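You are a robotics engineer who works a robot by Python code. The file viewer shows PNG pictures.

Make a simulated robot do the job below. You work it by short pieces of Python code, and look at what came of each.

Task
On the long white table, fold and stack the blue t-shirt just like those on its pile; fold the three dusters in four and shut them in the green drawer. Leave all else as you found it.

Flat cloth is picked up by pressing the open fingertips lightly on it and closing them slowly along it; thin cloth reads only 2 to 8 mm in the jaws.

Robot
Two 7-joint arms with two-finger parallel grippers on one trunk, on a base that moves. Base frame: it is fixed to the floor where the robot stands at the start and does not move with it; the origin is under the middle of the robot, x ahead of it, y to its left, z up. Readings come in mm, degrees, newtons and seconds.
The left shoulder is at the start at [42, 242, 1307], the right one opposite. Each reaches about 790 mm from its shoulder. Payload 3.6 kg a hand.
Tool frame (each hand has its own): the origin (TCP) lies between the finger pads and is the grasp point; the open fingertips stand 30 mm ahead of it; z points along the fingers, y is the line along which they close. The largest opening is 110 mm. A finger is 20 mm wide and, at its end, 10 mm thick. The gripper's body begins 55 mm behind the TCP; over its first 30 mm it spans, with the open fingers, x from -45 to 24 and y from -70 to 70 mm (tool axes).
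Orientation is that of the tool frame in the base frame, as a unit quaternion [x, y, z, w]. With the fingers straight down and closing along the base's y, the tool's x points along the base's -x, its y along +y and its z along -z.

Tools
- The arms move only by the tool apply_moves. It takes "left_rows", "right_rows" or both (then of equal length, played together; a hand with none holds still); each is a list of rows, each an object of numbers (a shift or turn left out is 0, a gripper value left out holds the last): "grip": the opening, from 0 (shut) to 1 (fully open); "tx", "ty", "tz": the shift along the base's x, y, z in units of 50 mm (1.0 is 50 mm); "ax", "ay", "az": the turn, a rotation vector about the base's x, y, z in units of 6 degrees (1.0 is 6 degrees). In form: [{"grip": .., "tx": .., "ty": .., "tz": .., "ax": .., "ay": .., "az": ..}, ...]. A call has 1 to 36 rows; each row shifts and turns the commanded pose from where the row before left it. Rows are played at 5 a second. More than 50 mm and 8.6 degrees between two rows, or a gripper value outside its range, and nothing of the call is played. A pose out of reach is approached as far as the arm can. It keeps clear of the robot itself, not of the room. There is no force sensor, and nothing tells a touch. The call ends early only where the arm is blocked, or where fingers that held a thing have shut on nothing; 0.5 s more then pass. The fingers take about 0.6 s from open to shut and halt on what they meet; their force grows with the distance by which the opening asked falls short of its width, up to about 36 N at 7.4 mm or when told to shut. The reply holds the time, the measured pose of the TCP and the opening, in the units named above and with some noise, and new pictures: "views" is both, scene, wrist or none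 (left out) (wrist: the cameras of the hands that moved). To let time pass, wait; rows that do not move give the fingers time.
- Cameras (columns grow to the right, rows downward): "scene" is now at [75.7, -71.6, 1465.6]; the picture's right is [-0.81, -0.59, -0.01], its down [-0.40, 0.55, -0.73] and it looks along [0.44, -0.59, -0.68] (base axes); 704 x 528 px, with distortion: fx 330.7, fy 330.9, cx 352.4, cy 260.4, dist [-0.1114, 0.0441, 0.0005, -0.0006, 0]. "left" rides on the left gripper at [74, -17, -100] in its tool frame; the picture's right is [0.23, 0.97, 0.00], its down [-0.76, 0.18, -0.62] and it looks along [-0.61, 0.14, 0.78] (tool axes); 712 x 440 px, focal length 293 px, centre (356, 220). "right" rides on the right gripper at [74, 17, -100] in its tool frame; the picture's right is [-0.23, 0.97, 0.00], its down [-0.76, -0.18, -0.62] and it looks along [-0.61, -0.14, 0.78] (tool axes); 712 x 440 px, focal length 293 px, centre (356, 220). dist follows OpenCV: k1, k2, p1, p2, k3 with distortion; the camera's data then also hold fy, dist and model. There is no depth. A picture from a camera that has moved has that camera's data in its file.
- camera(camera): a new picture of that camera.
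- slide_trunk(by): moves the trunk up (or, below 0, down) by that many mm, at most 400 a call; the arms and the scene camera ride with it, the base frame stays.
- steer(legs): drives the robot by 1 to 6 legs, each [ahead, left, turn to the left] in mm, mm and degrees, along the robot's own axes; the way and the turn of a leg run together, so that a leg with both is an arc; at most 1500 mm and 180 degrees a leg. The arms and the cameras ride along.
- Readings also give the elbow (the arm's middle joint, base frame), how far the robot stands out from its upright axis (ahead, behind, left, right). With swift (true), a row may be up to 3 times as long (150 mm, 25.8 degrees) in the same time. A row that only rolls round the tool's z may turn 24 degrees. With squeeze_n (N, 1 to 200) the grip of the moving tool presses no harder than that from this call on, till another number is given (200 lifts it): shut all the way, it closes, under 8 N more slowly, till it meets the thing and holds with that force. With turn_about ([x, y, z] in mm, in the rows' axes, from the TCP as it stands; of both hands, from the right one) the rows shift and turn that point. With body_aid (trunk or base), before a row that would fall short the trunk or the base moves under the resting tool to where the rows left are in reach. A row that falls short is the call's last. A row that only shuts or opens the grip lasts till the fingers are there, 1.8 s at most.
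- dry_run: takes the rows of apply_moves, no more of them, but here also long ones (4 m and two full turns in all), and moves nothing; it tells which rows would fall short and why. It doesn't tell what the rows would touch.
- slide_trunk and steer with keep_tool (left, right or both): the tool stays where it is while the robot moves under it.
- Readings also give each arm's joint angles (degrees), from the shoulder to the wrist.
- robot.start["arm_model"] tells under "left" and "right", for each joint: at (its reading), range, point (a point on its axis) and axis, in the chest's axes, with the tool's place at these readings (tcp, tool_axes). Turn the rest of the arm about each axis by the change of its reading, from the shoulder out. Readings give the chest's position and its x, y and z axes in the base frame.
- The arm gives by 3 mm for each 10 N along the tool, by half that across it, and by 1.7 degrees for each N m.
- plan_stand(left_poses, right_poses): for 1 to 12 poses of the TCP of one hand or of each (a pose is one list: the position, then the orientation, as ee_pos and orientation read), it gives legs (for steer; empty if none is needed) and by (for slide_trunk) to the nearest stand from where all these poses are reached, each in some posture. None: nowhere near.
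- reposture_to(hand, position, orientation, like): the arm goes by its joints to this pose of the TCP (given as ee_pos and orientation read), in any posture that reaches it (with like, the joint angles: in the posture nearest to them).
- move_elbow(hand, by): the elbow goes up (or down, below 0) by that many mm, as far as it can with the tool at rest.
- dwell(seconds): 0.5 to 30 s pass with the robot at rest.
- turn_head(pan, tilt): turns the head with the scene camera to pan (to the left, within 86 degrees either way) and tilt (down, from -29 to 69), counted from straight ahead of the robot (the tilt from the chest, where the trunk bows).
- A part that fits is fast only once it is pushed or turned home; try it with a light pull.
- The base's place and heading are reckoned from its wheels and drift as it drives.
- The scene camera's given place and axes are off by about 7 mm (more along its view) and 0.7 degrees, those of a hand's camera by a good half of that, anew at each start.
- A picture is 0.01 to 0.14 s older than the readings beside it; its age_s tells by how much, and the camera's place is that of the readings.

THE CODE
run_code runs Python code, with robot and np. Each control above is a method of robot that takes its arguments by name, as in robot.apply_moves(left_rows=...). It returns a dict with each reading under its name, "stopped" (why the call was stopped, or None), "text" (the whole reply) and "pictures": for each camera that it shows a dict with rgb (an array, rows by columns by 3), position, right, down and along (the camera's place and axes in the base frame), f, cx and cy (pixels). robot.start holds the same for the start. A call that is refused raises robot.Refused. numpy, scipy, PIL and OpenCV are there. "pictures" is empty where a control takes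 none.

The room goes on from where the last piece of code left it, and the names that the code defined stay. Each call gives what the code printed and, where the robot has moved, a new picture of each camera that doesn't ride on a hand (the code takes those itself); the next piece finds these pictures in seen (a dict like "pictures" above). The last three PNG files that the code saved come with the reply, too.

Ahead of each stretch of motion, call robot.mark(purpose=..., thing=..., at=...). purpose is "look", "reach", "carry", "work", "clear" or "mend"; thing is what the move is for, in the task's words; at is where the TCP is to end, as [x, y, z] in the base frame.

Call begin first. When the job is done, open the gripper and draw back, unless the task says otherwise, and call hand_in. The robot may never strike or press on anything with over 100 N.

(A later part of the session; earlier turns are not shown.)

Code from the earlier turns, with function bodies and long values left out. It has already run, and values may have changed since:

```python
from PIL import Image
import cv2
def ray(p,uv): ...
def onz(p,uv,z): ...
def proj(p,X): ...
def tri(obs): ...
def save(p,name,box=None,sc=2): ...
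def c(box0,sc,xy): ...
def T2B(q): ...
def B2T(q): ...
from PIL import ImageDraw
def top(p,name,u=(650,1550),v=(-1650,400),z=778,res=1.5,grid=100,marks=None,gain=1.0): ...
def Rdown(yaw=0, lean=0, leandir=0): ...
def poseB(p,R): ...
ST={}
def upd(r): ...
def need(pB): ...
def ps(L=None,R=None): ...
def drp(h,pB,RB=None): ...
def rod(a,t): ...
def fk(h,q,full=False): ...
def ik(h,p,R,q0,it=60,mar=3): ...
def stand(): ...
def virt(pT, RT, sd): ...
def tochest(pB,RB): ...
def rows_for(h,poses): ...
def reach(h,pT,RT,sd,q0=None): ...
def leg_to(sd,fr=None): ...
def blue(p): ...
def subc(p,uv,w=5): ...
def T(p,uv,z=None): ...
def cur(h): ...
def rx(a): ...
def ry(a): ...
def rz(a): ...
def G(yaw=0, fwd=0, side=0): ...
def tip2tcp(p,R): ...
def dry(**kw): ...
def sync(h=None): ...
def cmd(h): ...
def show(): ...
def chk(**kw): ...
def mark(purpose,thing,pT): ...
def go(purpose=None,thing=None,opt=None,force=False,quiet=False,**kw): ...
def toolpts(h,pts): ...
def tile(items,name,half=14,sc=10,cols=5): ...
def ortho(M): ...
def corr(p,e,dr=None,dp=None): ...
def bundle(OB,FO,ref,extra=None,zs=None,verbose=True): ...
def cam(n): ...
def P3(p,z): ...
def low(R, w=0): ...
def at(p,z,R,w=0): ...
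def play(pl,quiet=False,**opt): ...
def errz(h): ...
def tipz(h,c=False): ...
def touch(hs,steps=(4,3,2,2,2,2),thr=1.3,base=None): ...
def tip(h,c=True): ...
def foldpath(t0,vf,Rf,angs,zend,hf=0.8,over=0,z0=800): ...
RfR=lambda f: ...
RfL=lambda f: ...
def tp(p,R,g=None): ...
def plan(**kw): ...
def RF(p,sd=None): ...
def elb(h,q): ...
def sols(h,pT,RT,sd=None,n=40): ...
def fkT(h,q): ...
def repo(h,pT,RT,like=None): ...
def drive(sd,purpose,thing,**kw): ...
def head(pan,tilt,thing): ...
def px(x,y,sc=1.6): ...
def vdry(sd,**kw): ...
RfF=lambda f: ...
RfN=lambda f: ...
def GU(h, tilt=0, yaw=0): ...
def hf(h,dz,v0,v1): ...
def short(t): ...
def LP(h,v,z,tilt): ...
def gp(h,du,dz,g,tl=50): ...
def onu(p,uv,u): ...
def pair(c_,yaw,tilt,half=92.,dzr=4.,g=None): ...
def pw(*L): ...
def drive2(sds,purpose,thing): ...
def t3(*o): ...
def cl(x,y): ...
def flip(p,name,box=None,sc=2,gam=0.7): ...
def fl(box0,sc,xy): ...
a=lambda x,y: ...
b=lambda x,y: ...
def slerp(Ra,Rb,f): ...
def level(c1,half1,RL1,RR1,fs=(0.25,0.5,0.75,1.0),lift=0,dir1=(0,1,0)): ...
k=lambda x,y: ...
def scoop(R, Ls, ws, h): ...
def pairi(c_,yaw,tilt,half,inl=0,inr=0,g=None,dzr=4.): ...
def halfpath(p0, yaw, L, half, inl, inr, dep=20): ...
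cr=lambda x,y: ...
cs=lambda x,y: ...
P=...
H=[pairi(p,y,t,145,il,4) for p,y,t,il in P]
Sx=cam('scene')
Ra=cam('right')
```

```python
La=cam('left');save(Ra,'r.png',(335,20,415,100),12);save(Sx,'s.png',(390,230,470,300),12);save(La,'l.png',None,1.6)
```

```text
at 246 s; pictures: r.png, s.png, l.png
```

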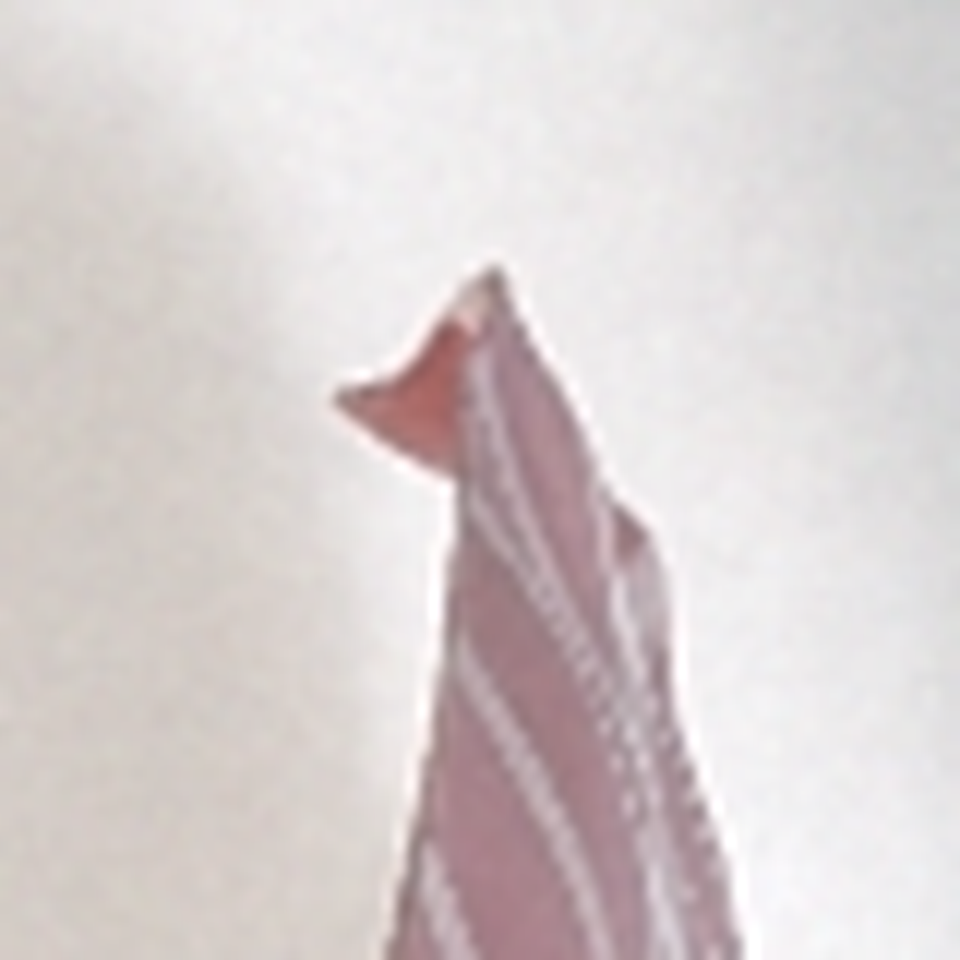

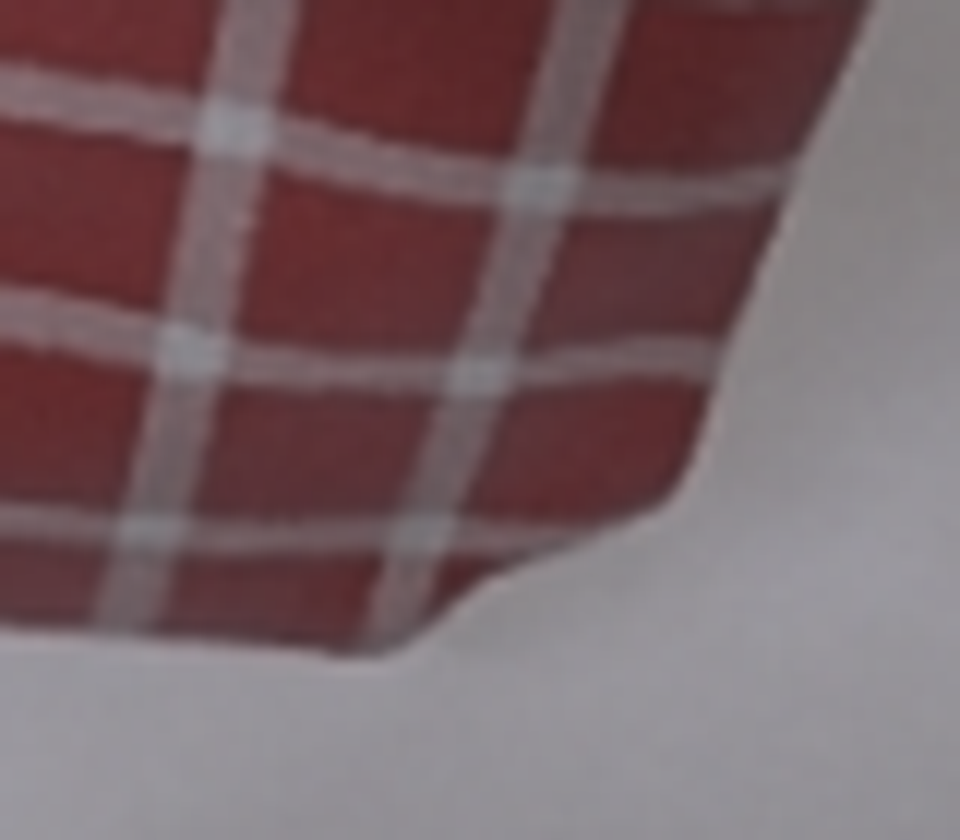

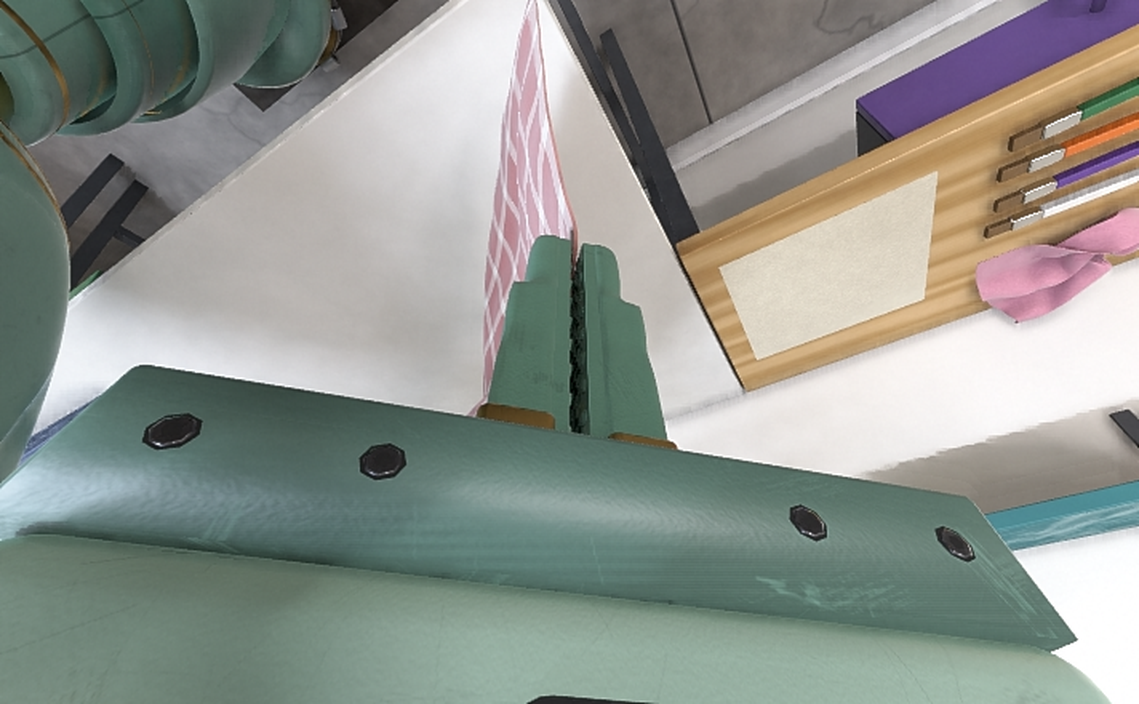

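```python
Sx=cam('scene');Ra=cam('right');save(Sx,'s.png',(230,120,510,300),4.5)
# rectify the hanging cloth in the vertical plane through the two tips
def vplane(p,name,a,b,ext=40,zr=(790,1160),res=0.5):
    a=np.array(a,float);b=np.array(b,float);e=(b-a);e[2]=0;Ln=np.linalg.norm(e);e/=Ln
    ss=np.arange(-ext,Ln+ext,res);zs=np.arange(zr[1],zr[0],-res);S_,Z_=np.meshgrid(ss,zs)
    X=T2B(np.stack([a[0]+e[0]*S_.ravel(),a[1]+e[1]*S_.ravel(),Z_.ravel()],1))
    uv=proj(p,X).astype(np.float32).reshape(S_.shape+(2,))
    I=Image.fromarray(cv2.remap(p['rgb'],uv[...,0],uv[...,1],cv2.INTER_CUBIC));d=ImageDraw.Draw(I,'RGBA')
    for z in range(int(np.ceil(zr[0]/50)*50),zr[1],50): y=(zr[1]-z)/res;d.line([(0,y),(I.width,y)],fill=(0,255,0,70));d.text((2,y-11),str(z),fill=(255,255,0,255))
    for s in range(0,int(Ln+ext),50): x=(s+ext)/res;d.line([(x,0),(x,I.height)],fill=(0,255,0,70));d.text((x+2,2),str(s),fill=(255,255,0,255))
    I.save(name)
vplane(Sx,'t.png',tip('left'),tip('right'))
print(tip('left'),tip('right'))
```

```text
[ 707.2  322.  1120. ] [ 922.8  128.  1124. ]
at 246 s; pictures: s.png, t.png
```

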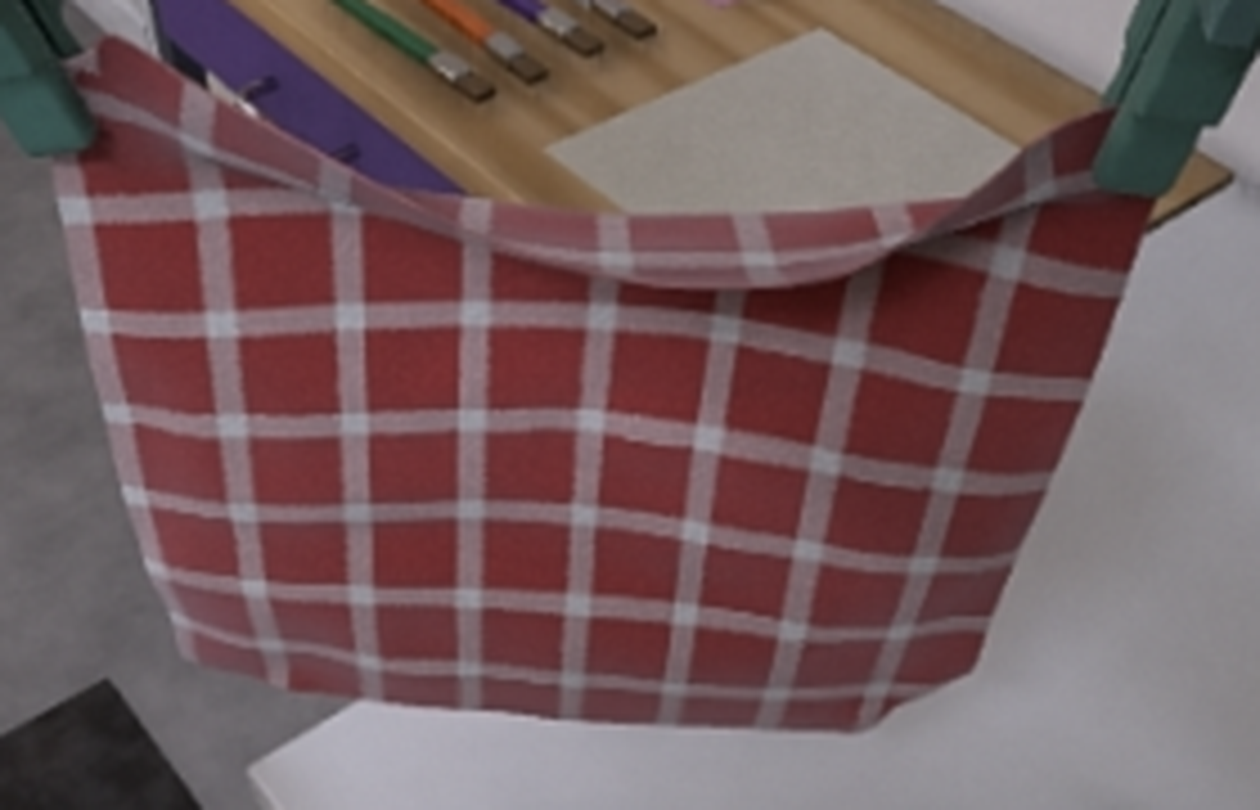

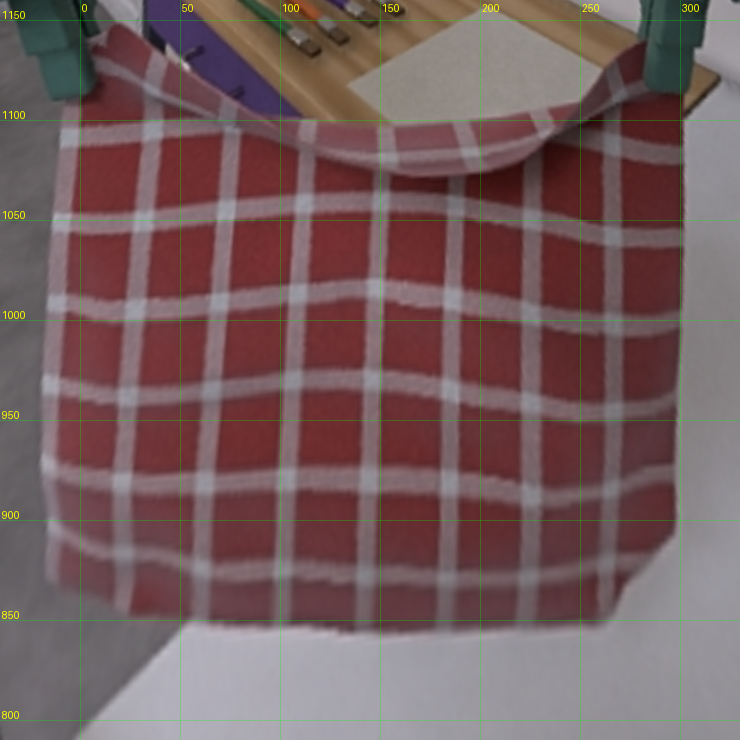

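```python
def lay(p0,yaw,P,half,inl,inr):
    e=rz(yaw).apply([1,0,0]);Z=np.array([0,0,1.]);p0=np.array([p0[0],p0[1],800.])
    return [pairi(p0+e*x+Z*z,yaw,t,half,inl,inr) for x,z,t in P]
H=[pairi((828,150,1112),72,10,148,10,4)]+lay((832,163),90,[(-45,290,10),(-15,258,8),(60,218,5),(140,160,4),(165,125,4)],149,9,4)
print(chk(**pw(*H)))
go('work','red duster: first fold',**pw(*H),step=32)
Sx=cam('scene');Ra=cam('right');La=cam('left');save(Ra,'r.png',None,1.6);save(Sx,'s.png',(230,120,530,380),4);top(Sx,'t.png',u=(620,1060),v=(50,400),z=800,res=0.45,grid=50);
```

```text
('every row is in reach', 14)
left at [678.4 326.4 954.3] err [ 0.1  0.5 -0.3] ang 0.3 w 1.9 q [ 101   29 -108   97  108  -77   31] elb [ 370.  320. 1220.]
right at [983.3 325.2 958.3] err [ 0.2 -0.7 -0.6] ang 0.2 w 1.9 q [ 92   3 -93  20 126 -97 -75] elb [ 900.   39. 1177.]
at 251 s; pictures: scene, r.png, s.png, t.png
```

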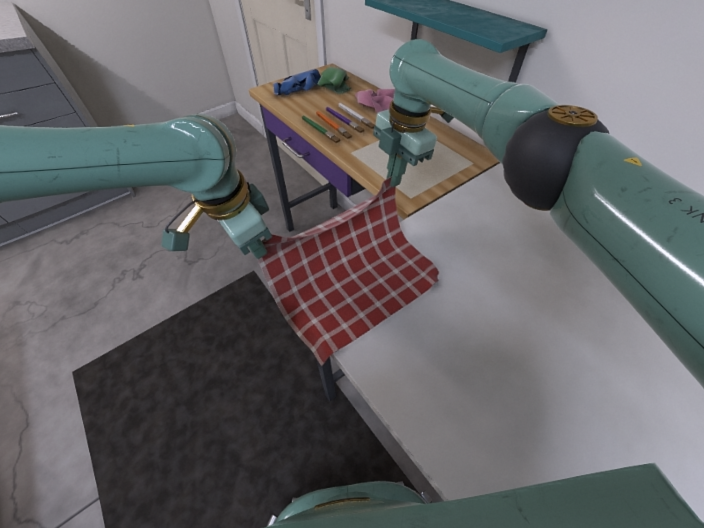

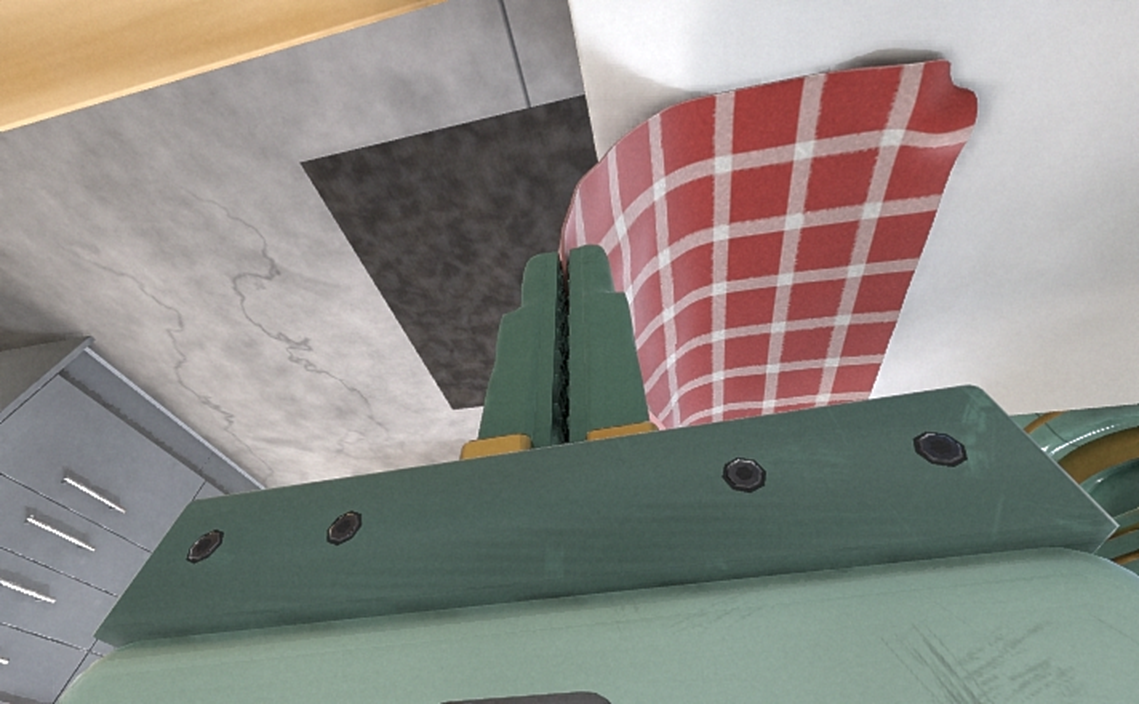

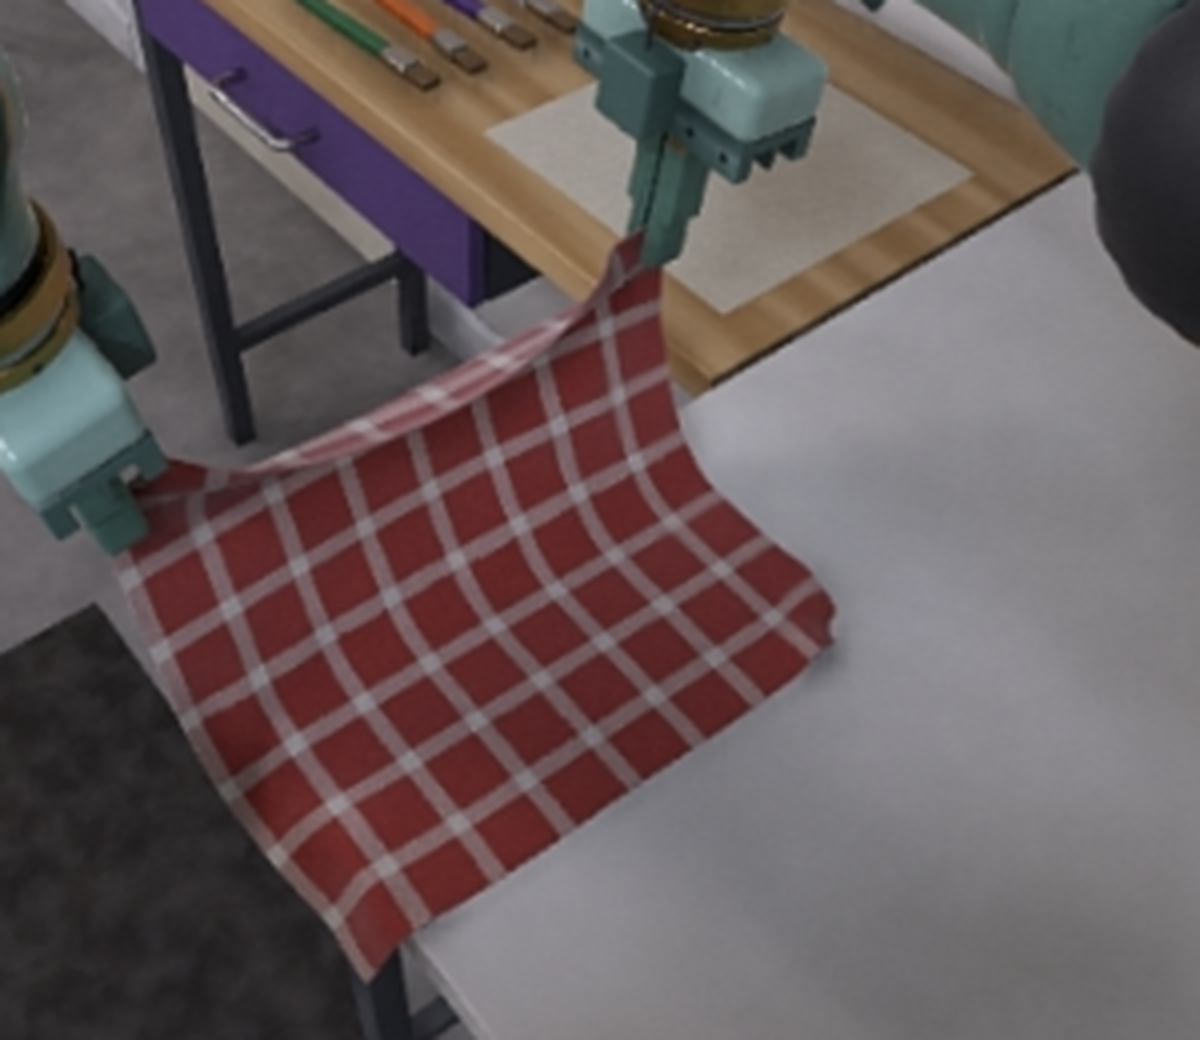

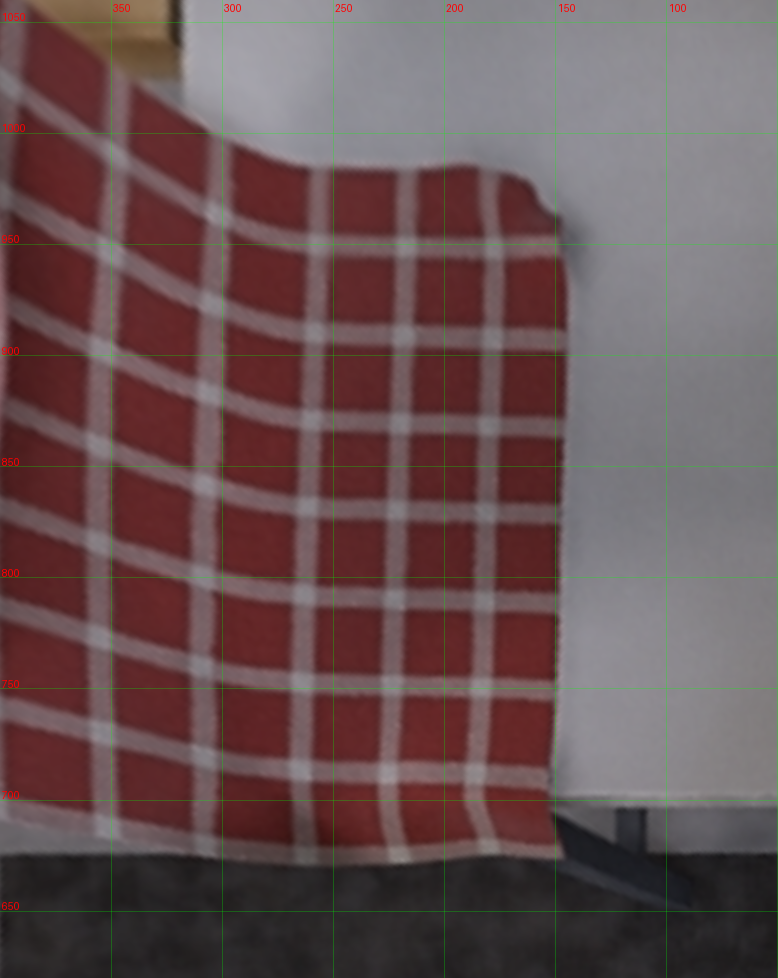

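```python
H=lay((830.5,150),88.7,[(150,110,8),(105,82,16),(62,50,24),(30,24,30)],149,9,4)
print(chk(**pw(*H)))
go(**pw(*H),step=22)
Sx=cam('scene');Ra=cam('right');La=cam('left');save(Ra,'r.png',None,1.6);save(La,'l.png',None,1.6);save(Sx,'s.png',(230,170,530,400),4)
```

```text
('every row is in reach', 6)
left at [678.2 169.3 850. ] err [1.  0.6 0.3] ang 0.4 w 1.9 q [  93    2 -127  114   74  -98   94] elb [ 500.  272. 1167.]
right at [982.3 161.1 853.5] err [ 0.4 -0.5 -0.4] ang 0.3 w 1.9 q [ 77  55 -99 100  74 -44 -53] elb [1054. -191. 1134.]
at 253 s; pictures: scene, r.png, l.png, s.png
```

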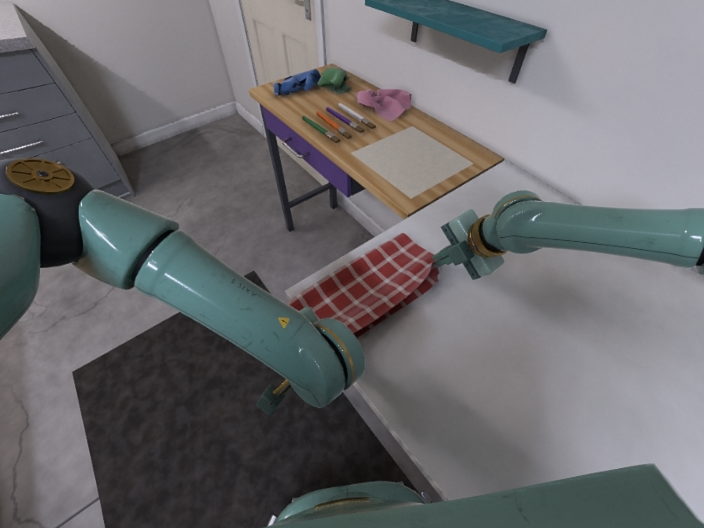

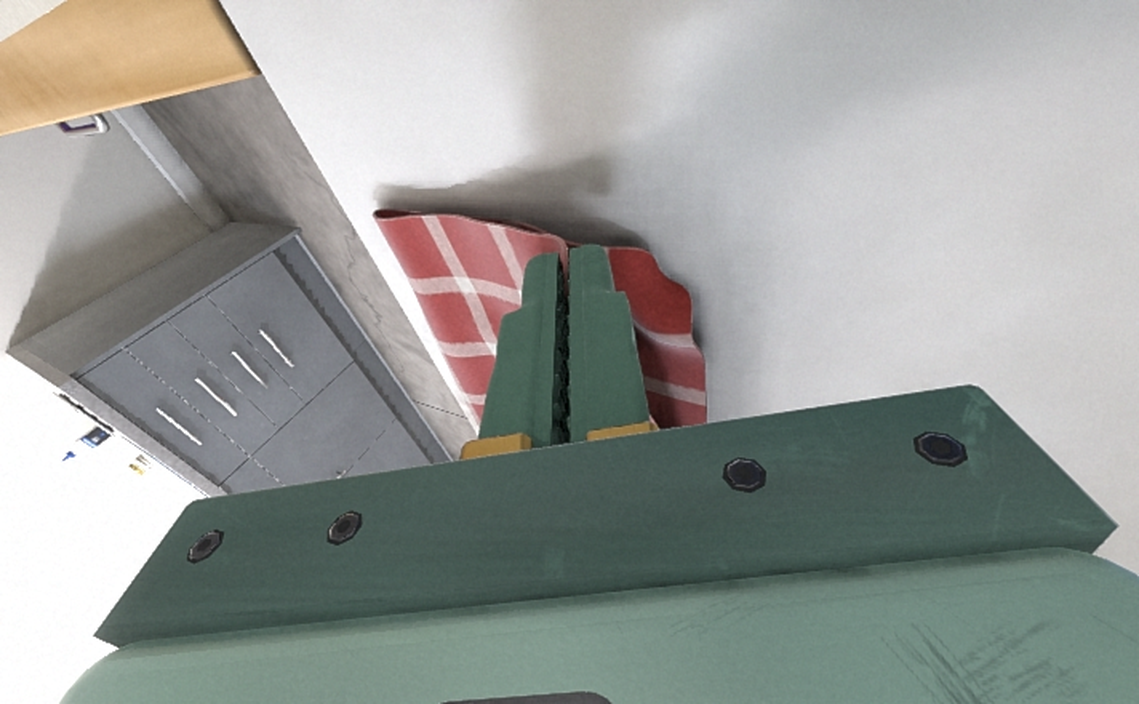

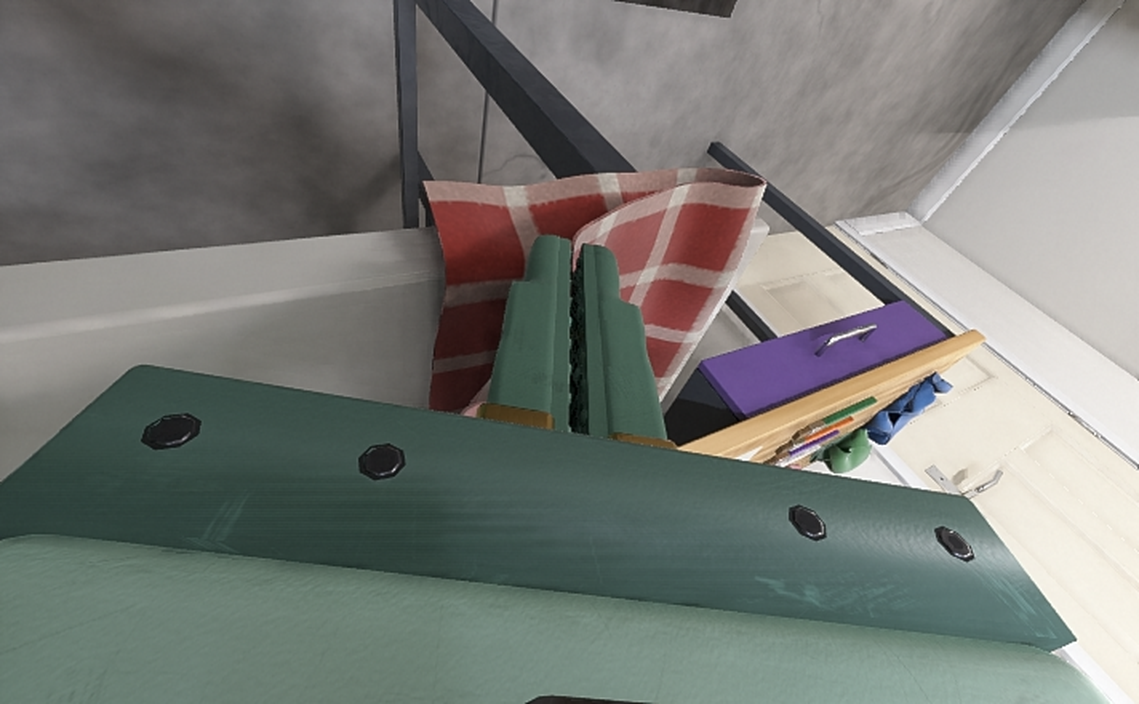

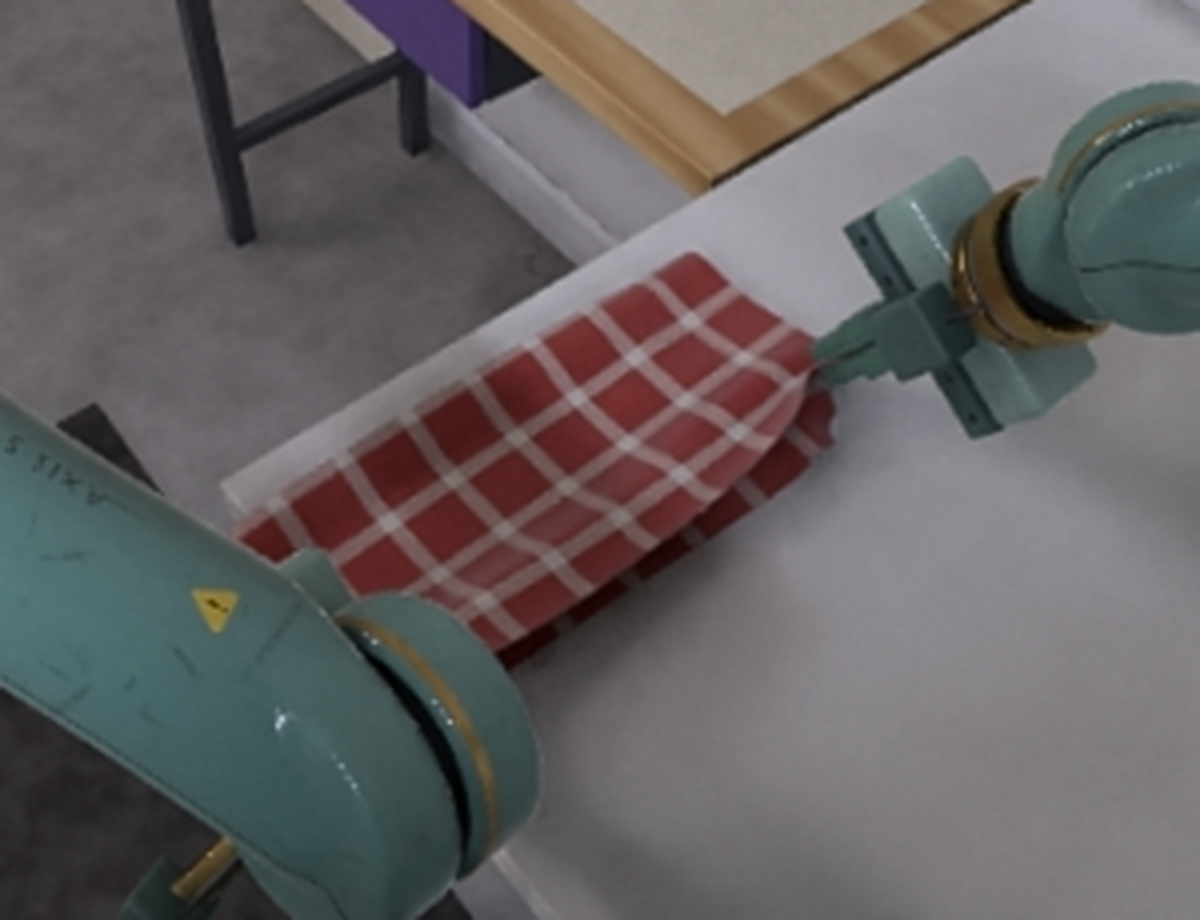

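```python
print([T(Sx,c((230,170),4,p),801).round() for p in[(570,628),(700,545),(810,465)]],[T(Sx,c((230,170),4,p),822).round() for p in[(520,640),(650,555)]])
def rel(p0,yaw,P,half,inl,inr):
    e=rz(yaw).apply([1,0,0]);Z=np.array([0,0,1.]);p0=np.array([p0[0],p0[1],800.])
    return [pairi(p0+e*x+Z*z,yaw,t,half,inl,inr,g) for x,z,t,g in P]
H=rel((830.5,150),88.7,[(21,14,34,None)],149,9,4)
go(**pw(*H),nmin=2,quiet=True)
H=rel((830.5,150),88.7,[(21,17,34,16),(19,21,34,26),(2,30,34,32),(-25,55,32,36),(-50,110,28,40)],149,9,4)
go('clear','red duster',**pw(*H),step=22)
Sx=cam('scene');Ra=cam('right');La=cam('left');save(Ra,'r.png',None,1.6);save(La,'l.png',None,1.6);top(Sx,'t.png',u=(620,1060),v=(50,400),z=803,res=0.45,grid=50);
```

```text
[array([790., 150., 801.]), array([867., 146., 801.]), array([942., 145., 801.])] [array([761., 152., 822.]), array([835., 149., 822.])]
NOT PLAYED: left hand would fall short: row 4, 5, 6, 7 (row 4: the arm would meet the robot's body; short by 20.0 mm and 1.0 degrees; the last pose is in reach with the trunk moved by 100.0 mm; with body_aid the robot looks for a place from which the rows are in reach)
at 254 s; pictures: scene, r.png, l.png, t.png
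```

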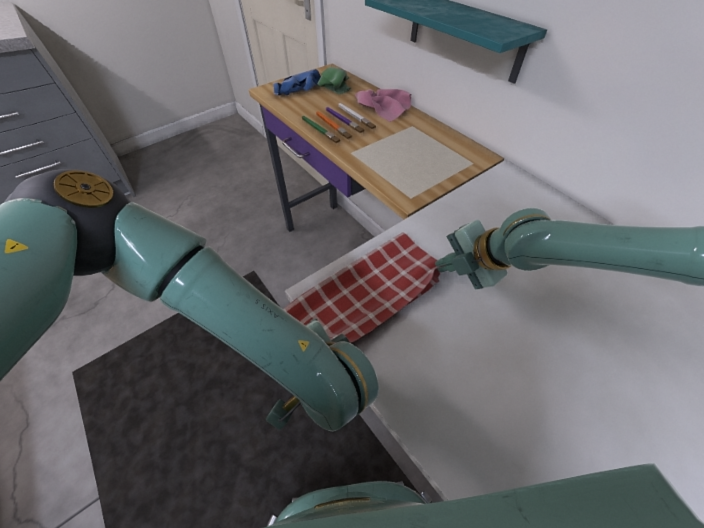

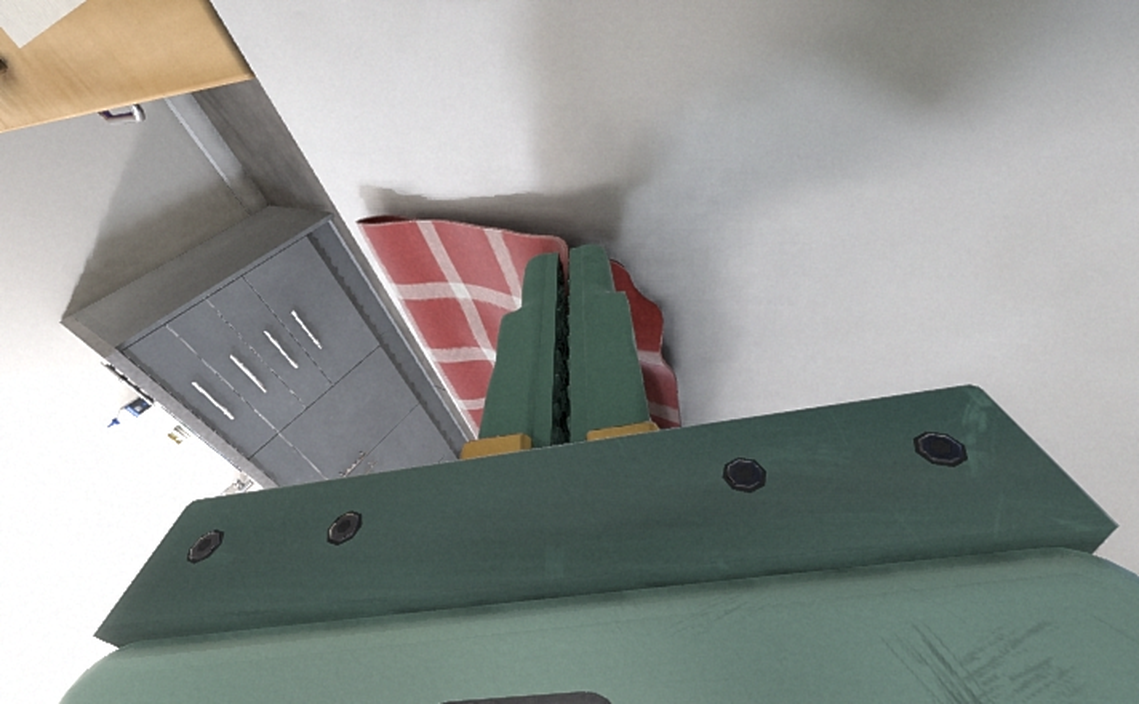

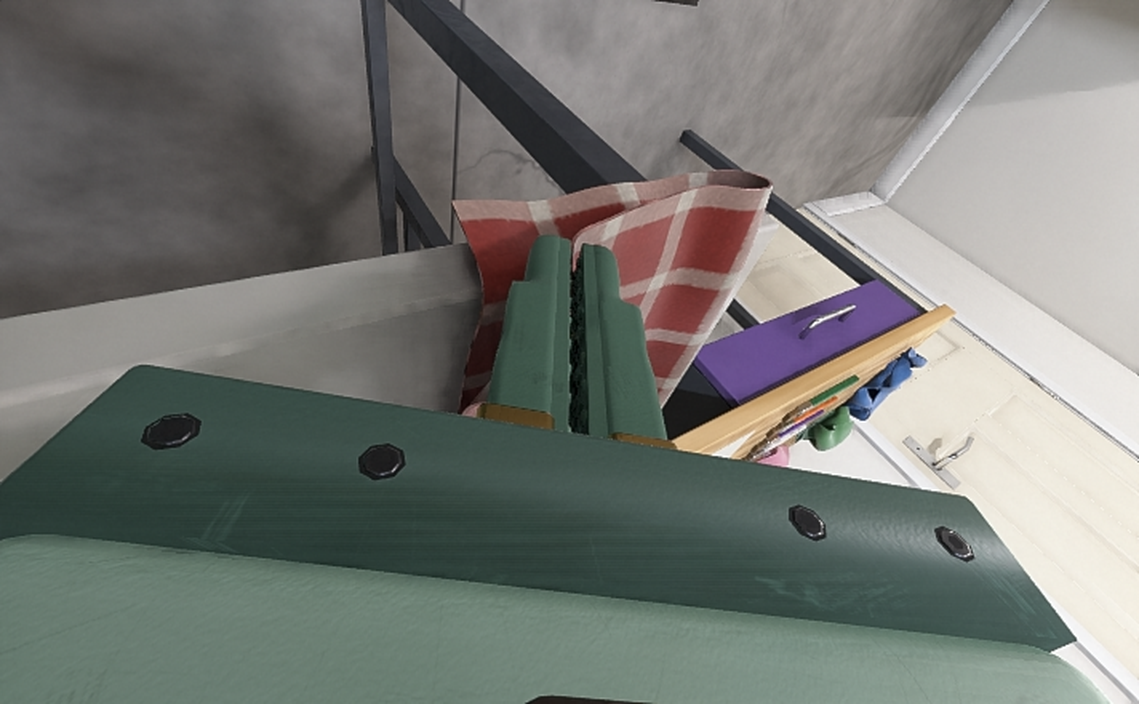

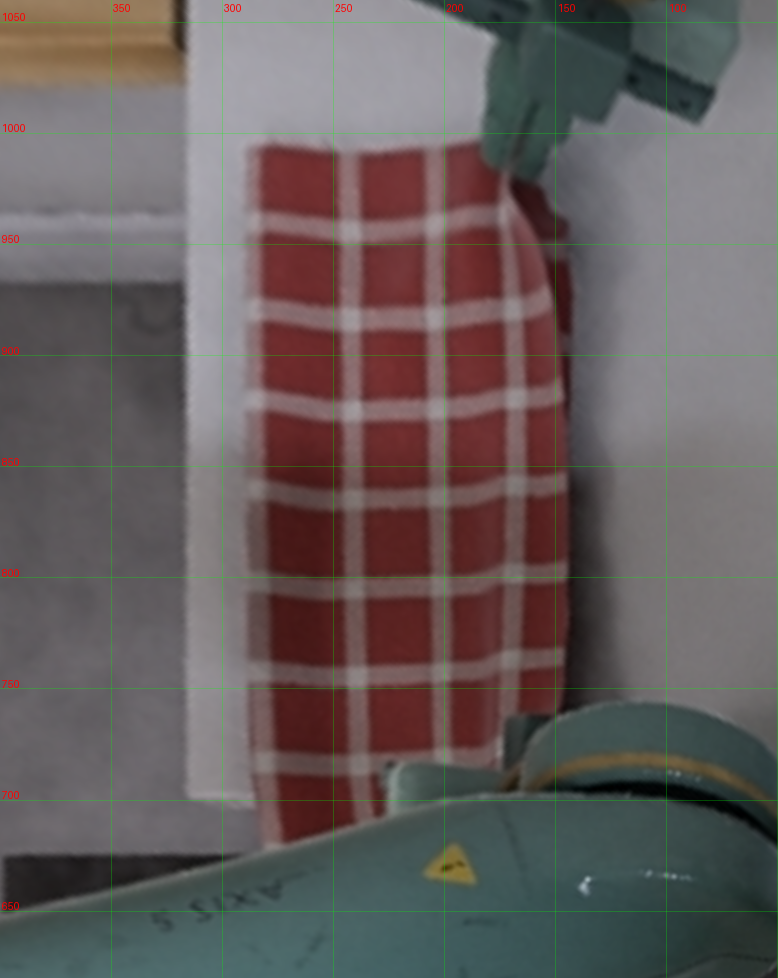

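```python
H=rel((830.5,150),88.7,[(22,17,33,16),(20,21,31,26),(6,30,26,32),(-5,55,18,36),(-5,110,8,40)],149,9,4)
go('clear','red duster',**pw(*H),step=22)
Sx=cam('scene');Ra=cam('right');La=cam('left');save(Ra,'r.png',None,1.6);save(La,'l.png',None,1.6);top(Sx,'t.png',u=(620,1060),v=(50,400),z=803,res=0.45,grid=50);
```

```text
left at [677.1 144.3 939.4] err [ 0.5 -0.1  0.1] ang 0.3 w 39.1 q [ 101   15 -111  122   94  -85   76] elb [ 444.  302. 1217.]
right at [981.4 137.2 943.7] err [ 0.  -0.2  0.1] ang 0.1 w 39.8 q [  96   52 -103  101  110  -80  -47] elb [1058. -164. 1198.]
at 256 s; pictures: scene, r.png, l.png, t.png
```

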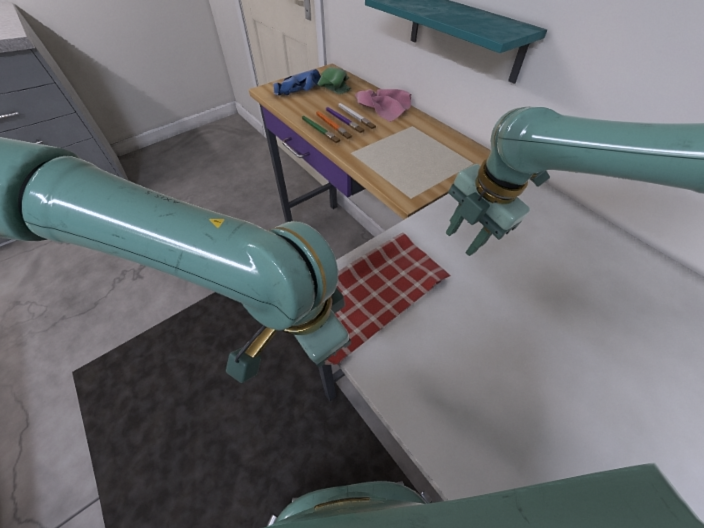

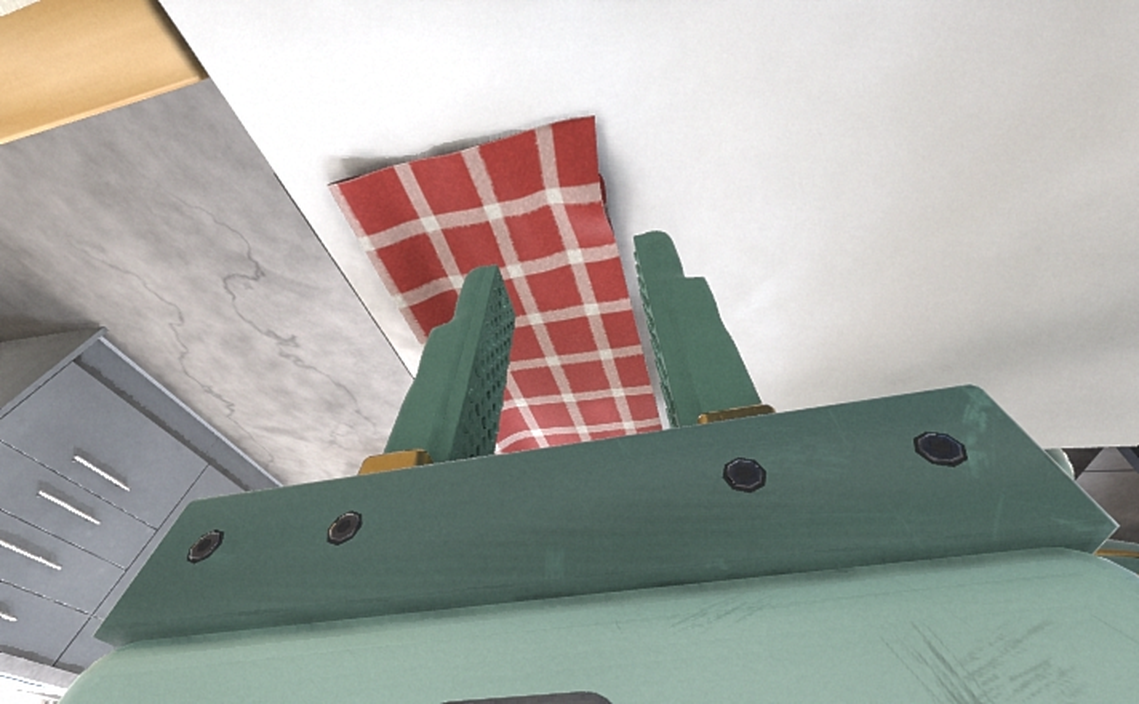

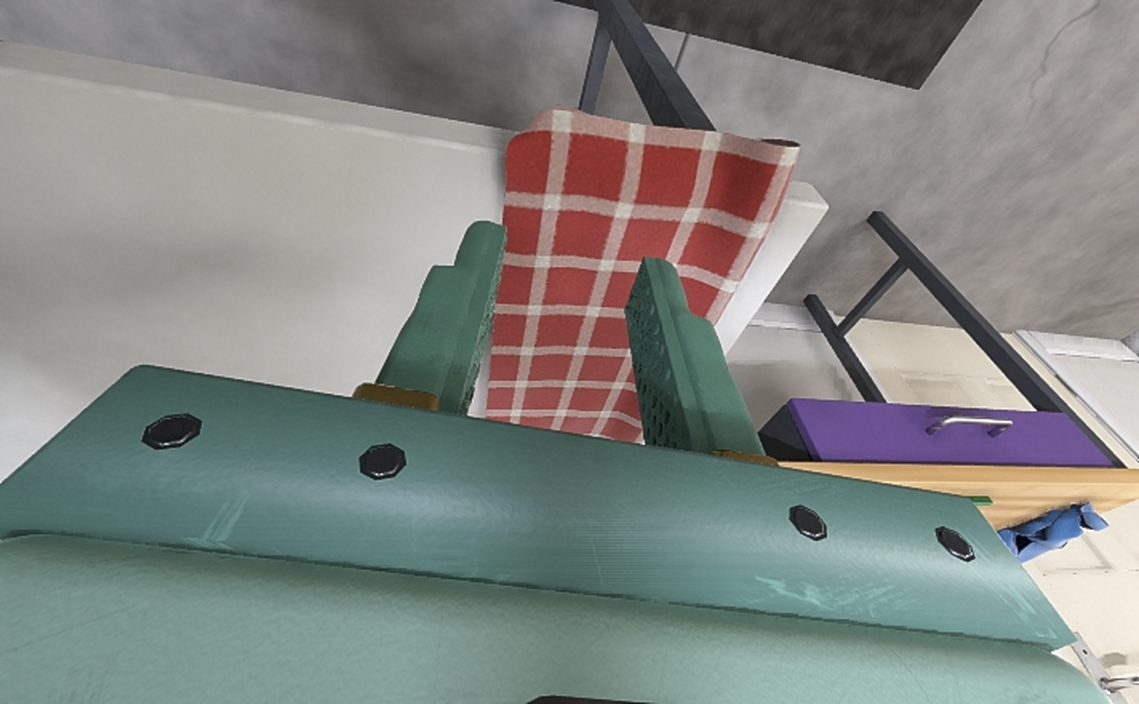

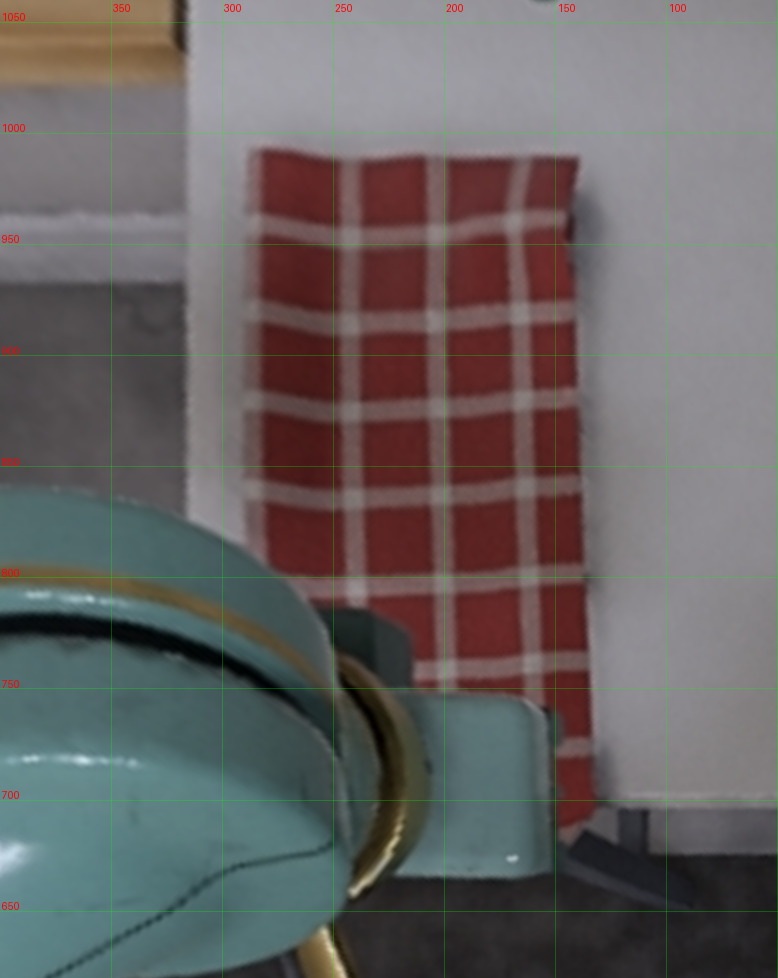

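```python
sd=stand()
def rp(h,p,tilt=20,yaw=0,g=None,sd=None,R=None):
    sd=stand() if sd is None else np.array(sd,float)
    return tp(RF(np.array(p,float),sd),rz(sd[2])*(GU(h,tilt,yaw) if R is None else R),g)
W=dict(left=[rp('left',(440,190,1010),20,0,45)],right=[rp('right',(440,-230,1010),20,0,45)])
go('reach','yellow duster',**W)
Sx=drive((572,-470,-20),'reach','yellow duster')
Sx=head(4,42,'yellow and orange dusters');save(Sx,'s.png',None,1.7)
```

```text
left at [ 565.9  297.2 1037.8] err [-0.3  0.1 -0.4] ang 0.3 w 45.1 q [ 114   50 -107  131  102  -91   20] elb [ 254.  307. 1263.]
right at [ 929.8   84.5 1038.6] err [ 0.9 -0.8  0.4] ang 0.1 w 45.8 q [ 113   59 -107  132  102  -91   12] elb [1062. -207. 1251.]
['stands out: [470.0, 320.0, 530.0, 570.0]', 'cut short: leg 1'] None stand [ 576.9 -472.2  -19. ]
at 263 s; pictures: scene, s.png
```

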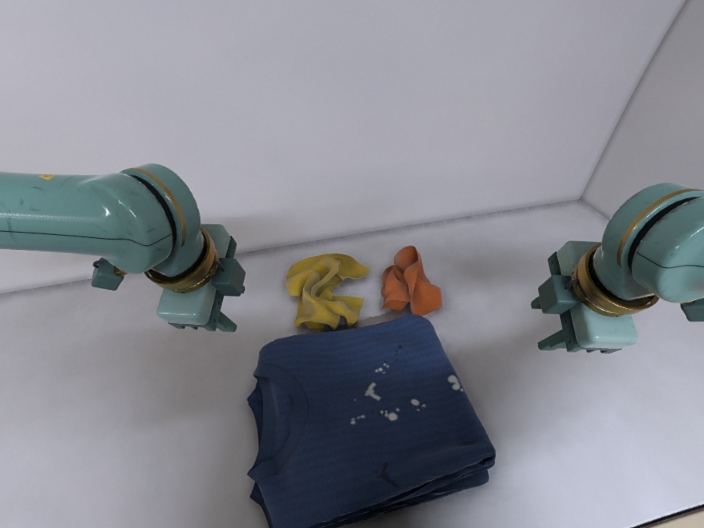

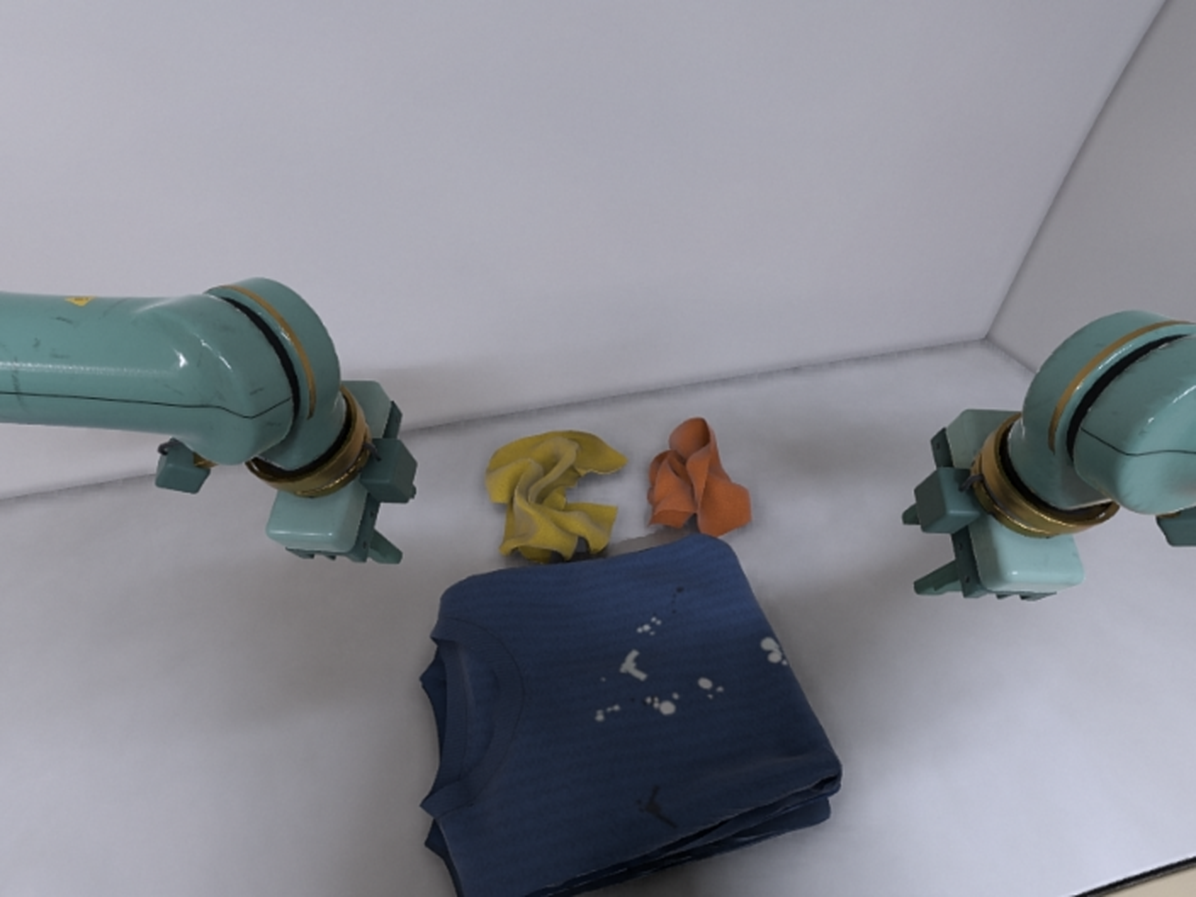

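```python
La=cam('left');Ra=cam('right');save(Sx,'s.png',(270,230,460,345),7);save(La,'l.png',None,1.6);save(Ra,'r.png',None,1.6);print(ST['text'])
```

```text
Traceback (most recent call last):
  File "code126", line 1, in <module>
    La=cam('left');Ra=cam('right');save(Sx,'s.png',(270,230,460,345),7);save(La,'l.png',None,1.6);save(Ra,'r.png',None,1.6);print(ST['text'])
                                                                                                                                  ~~^^^^^^^^
KeyError: 'text'
at 263 s; pictures: s.png, l.png, r.png
```

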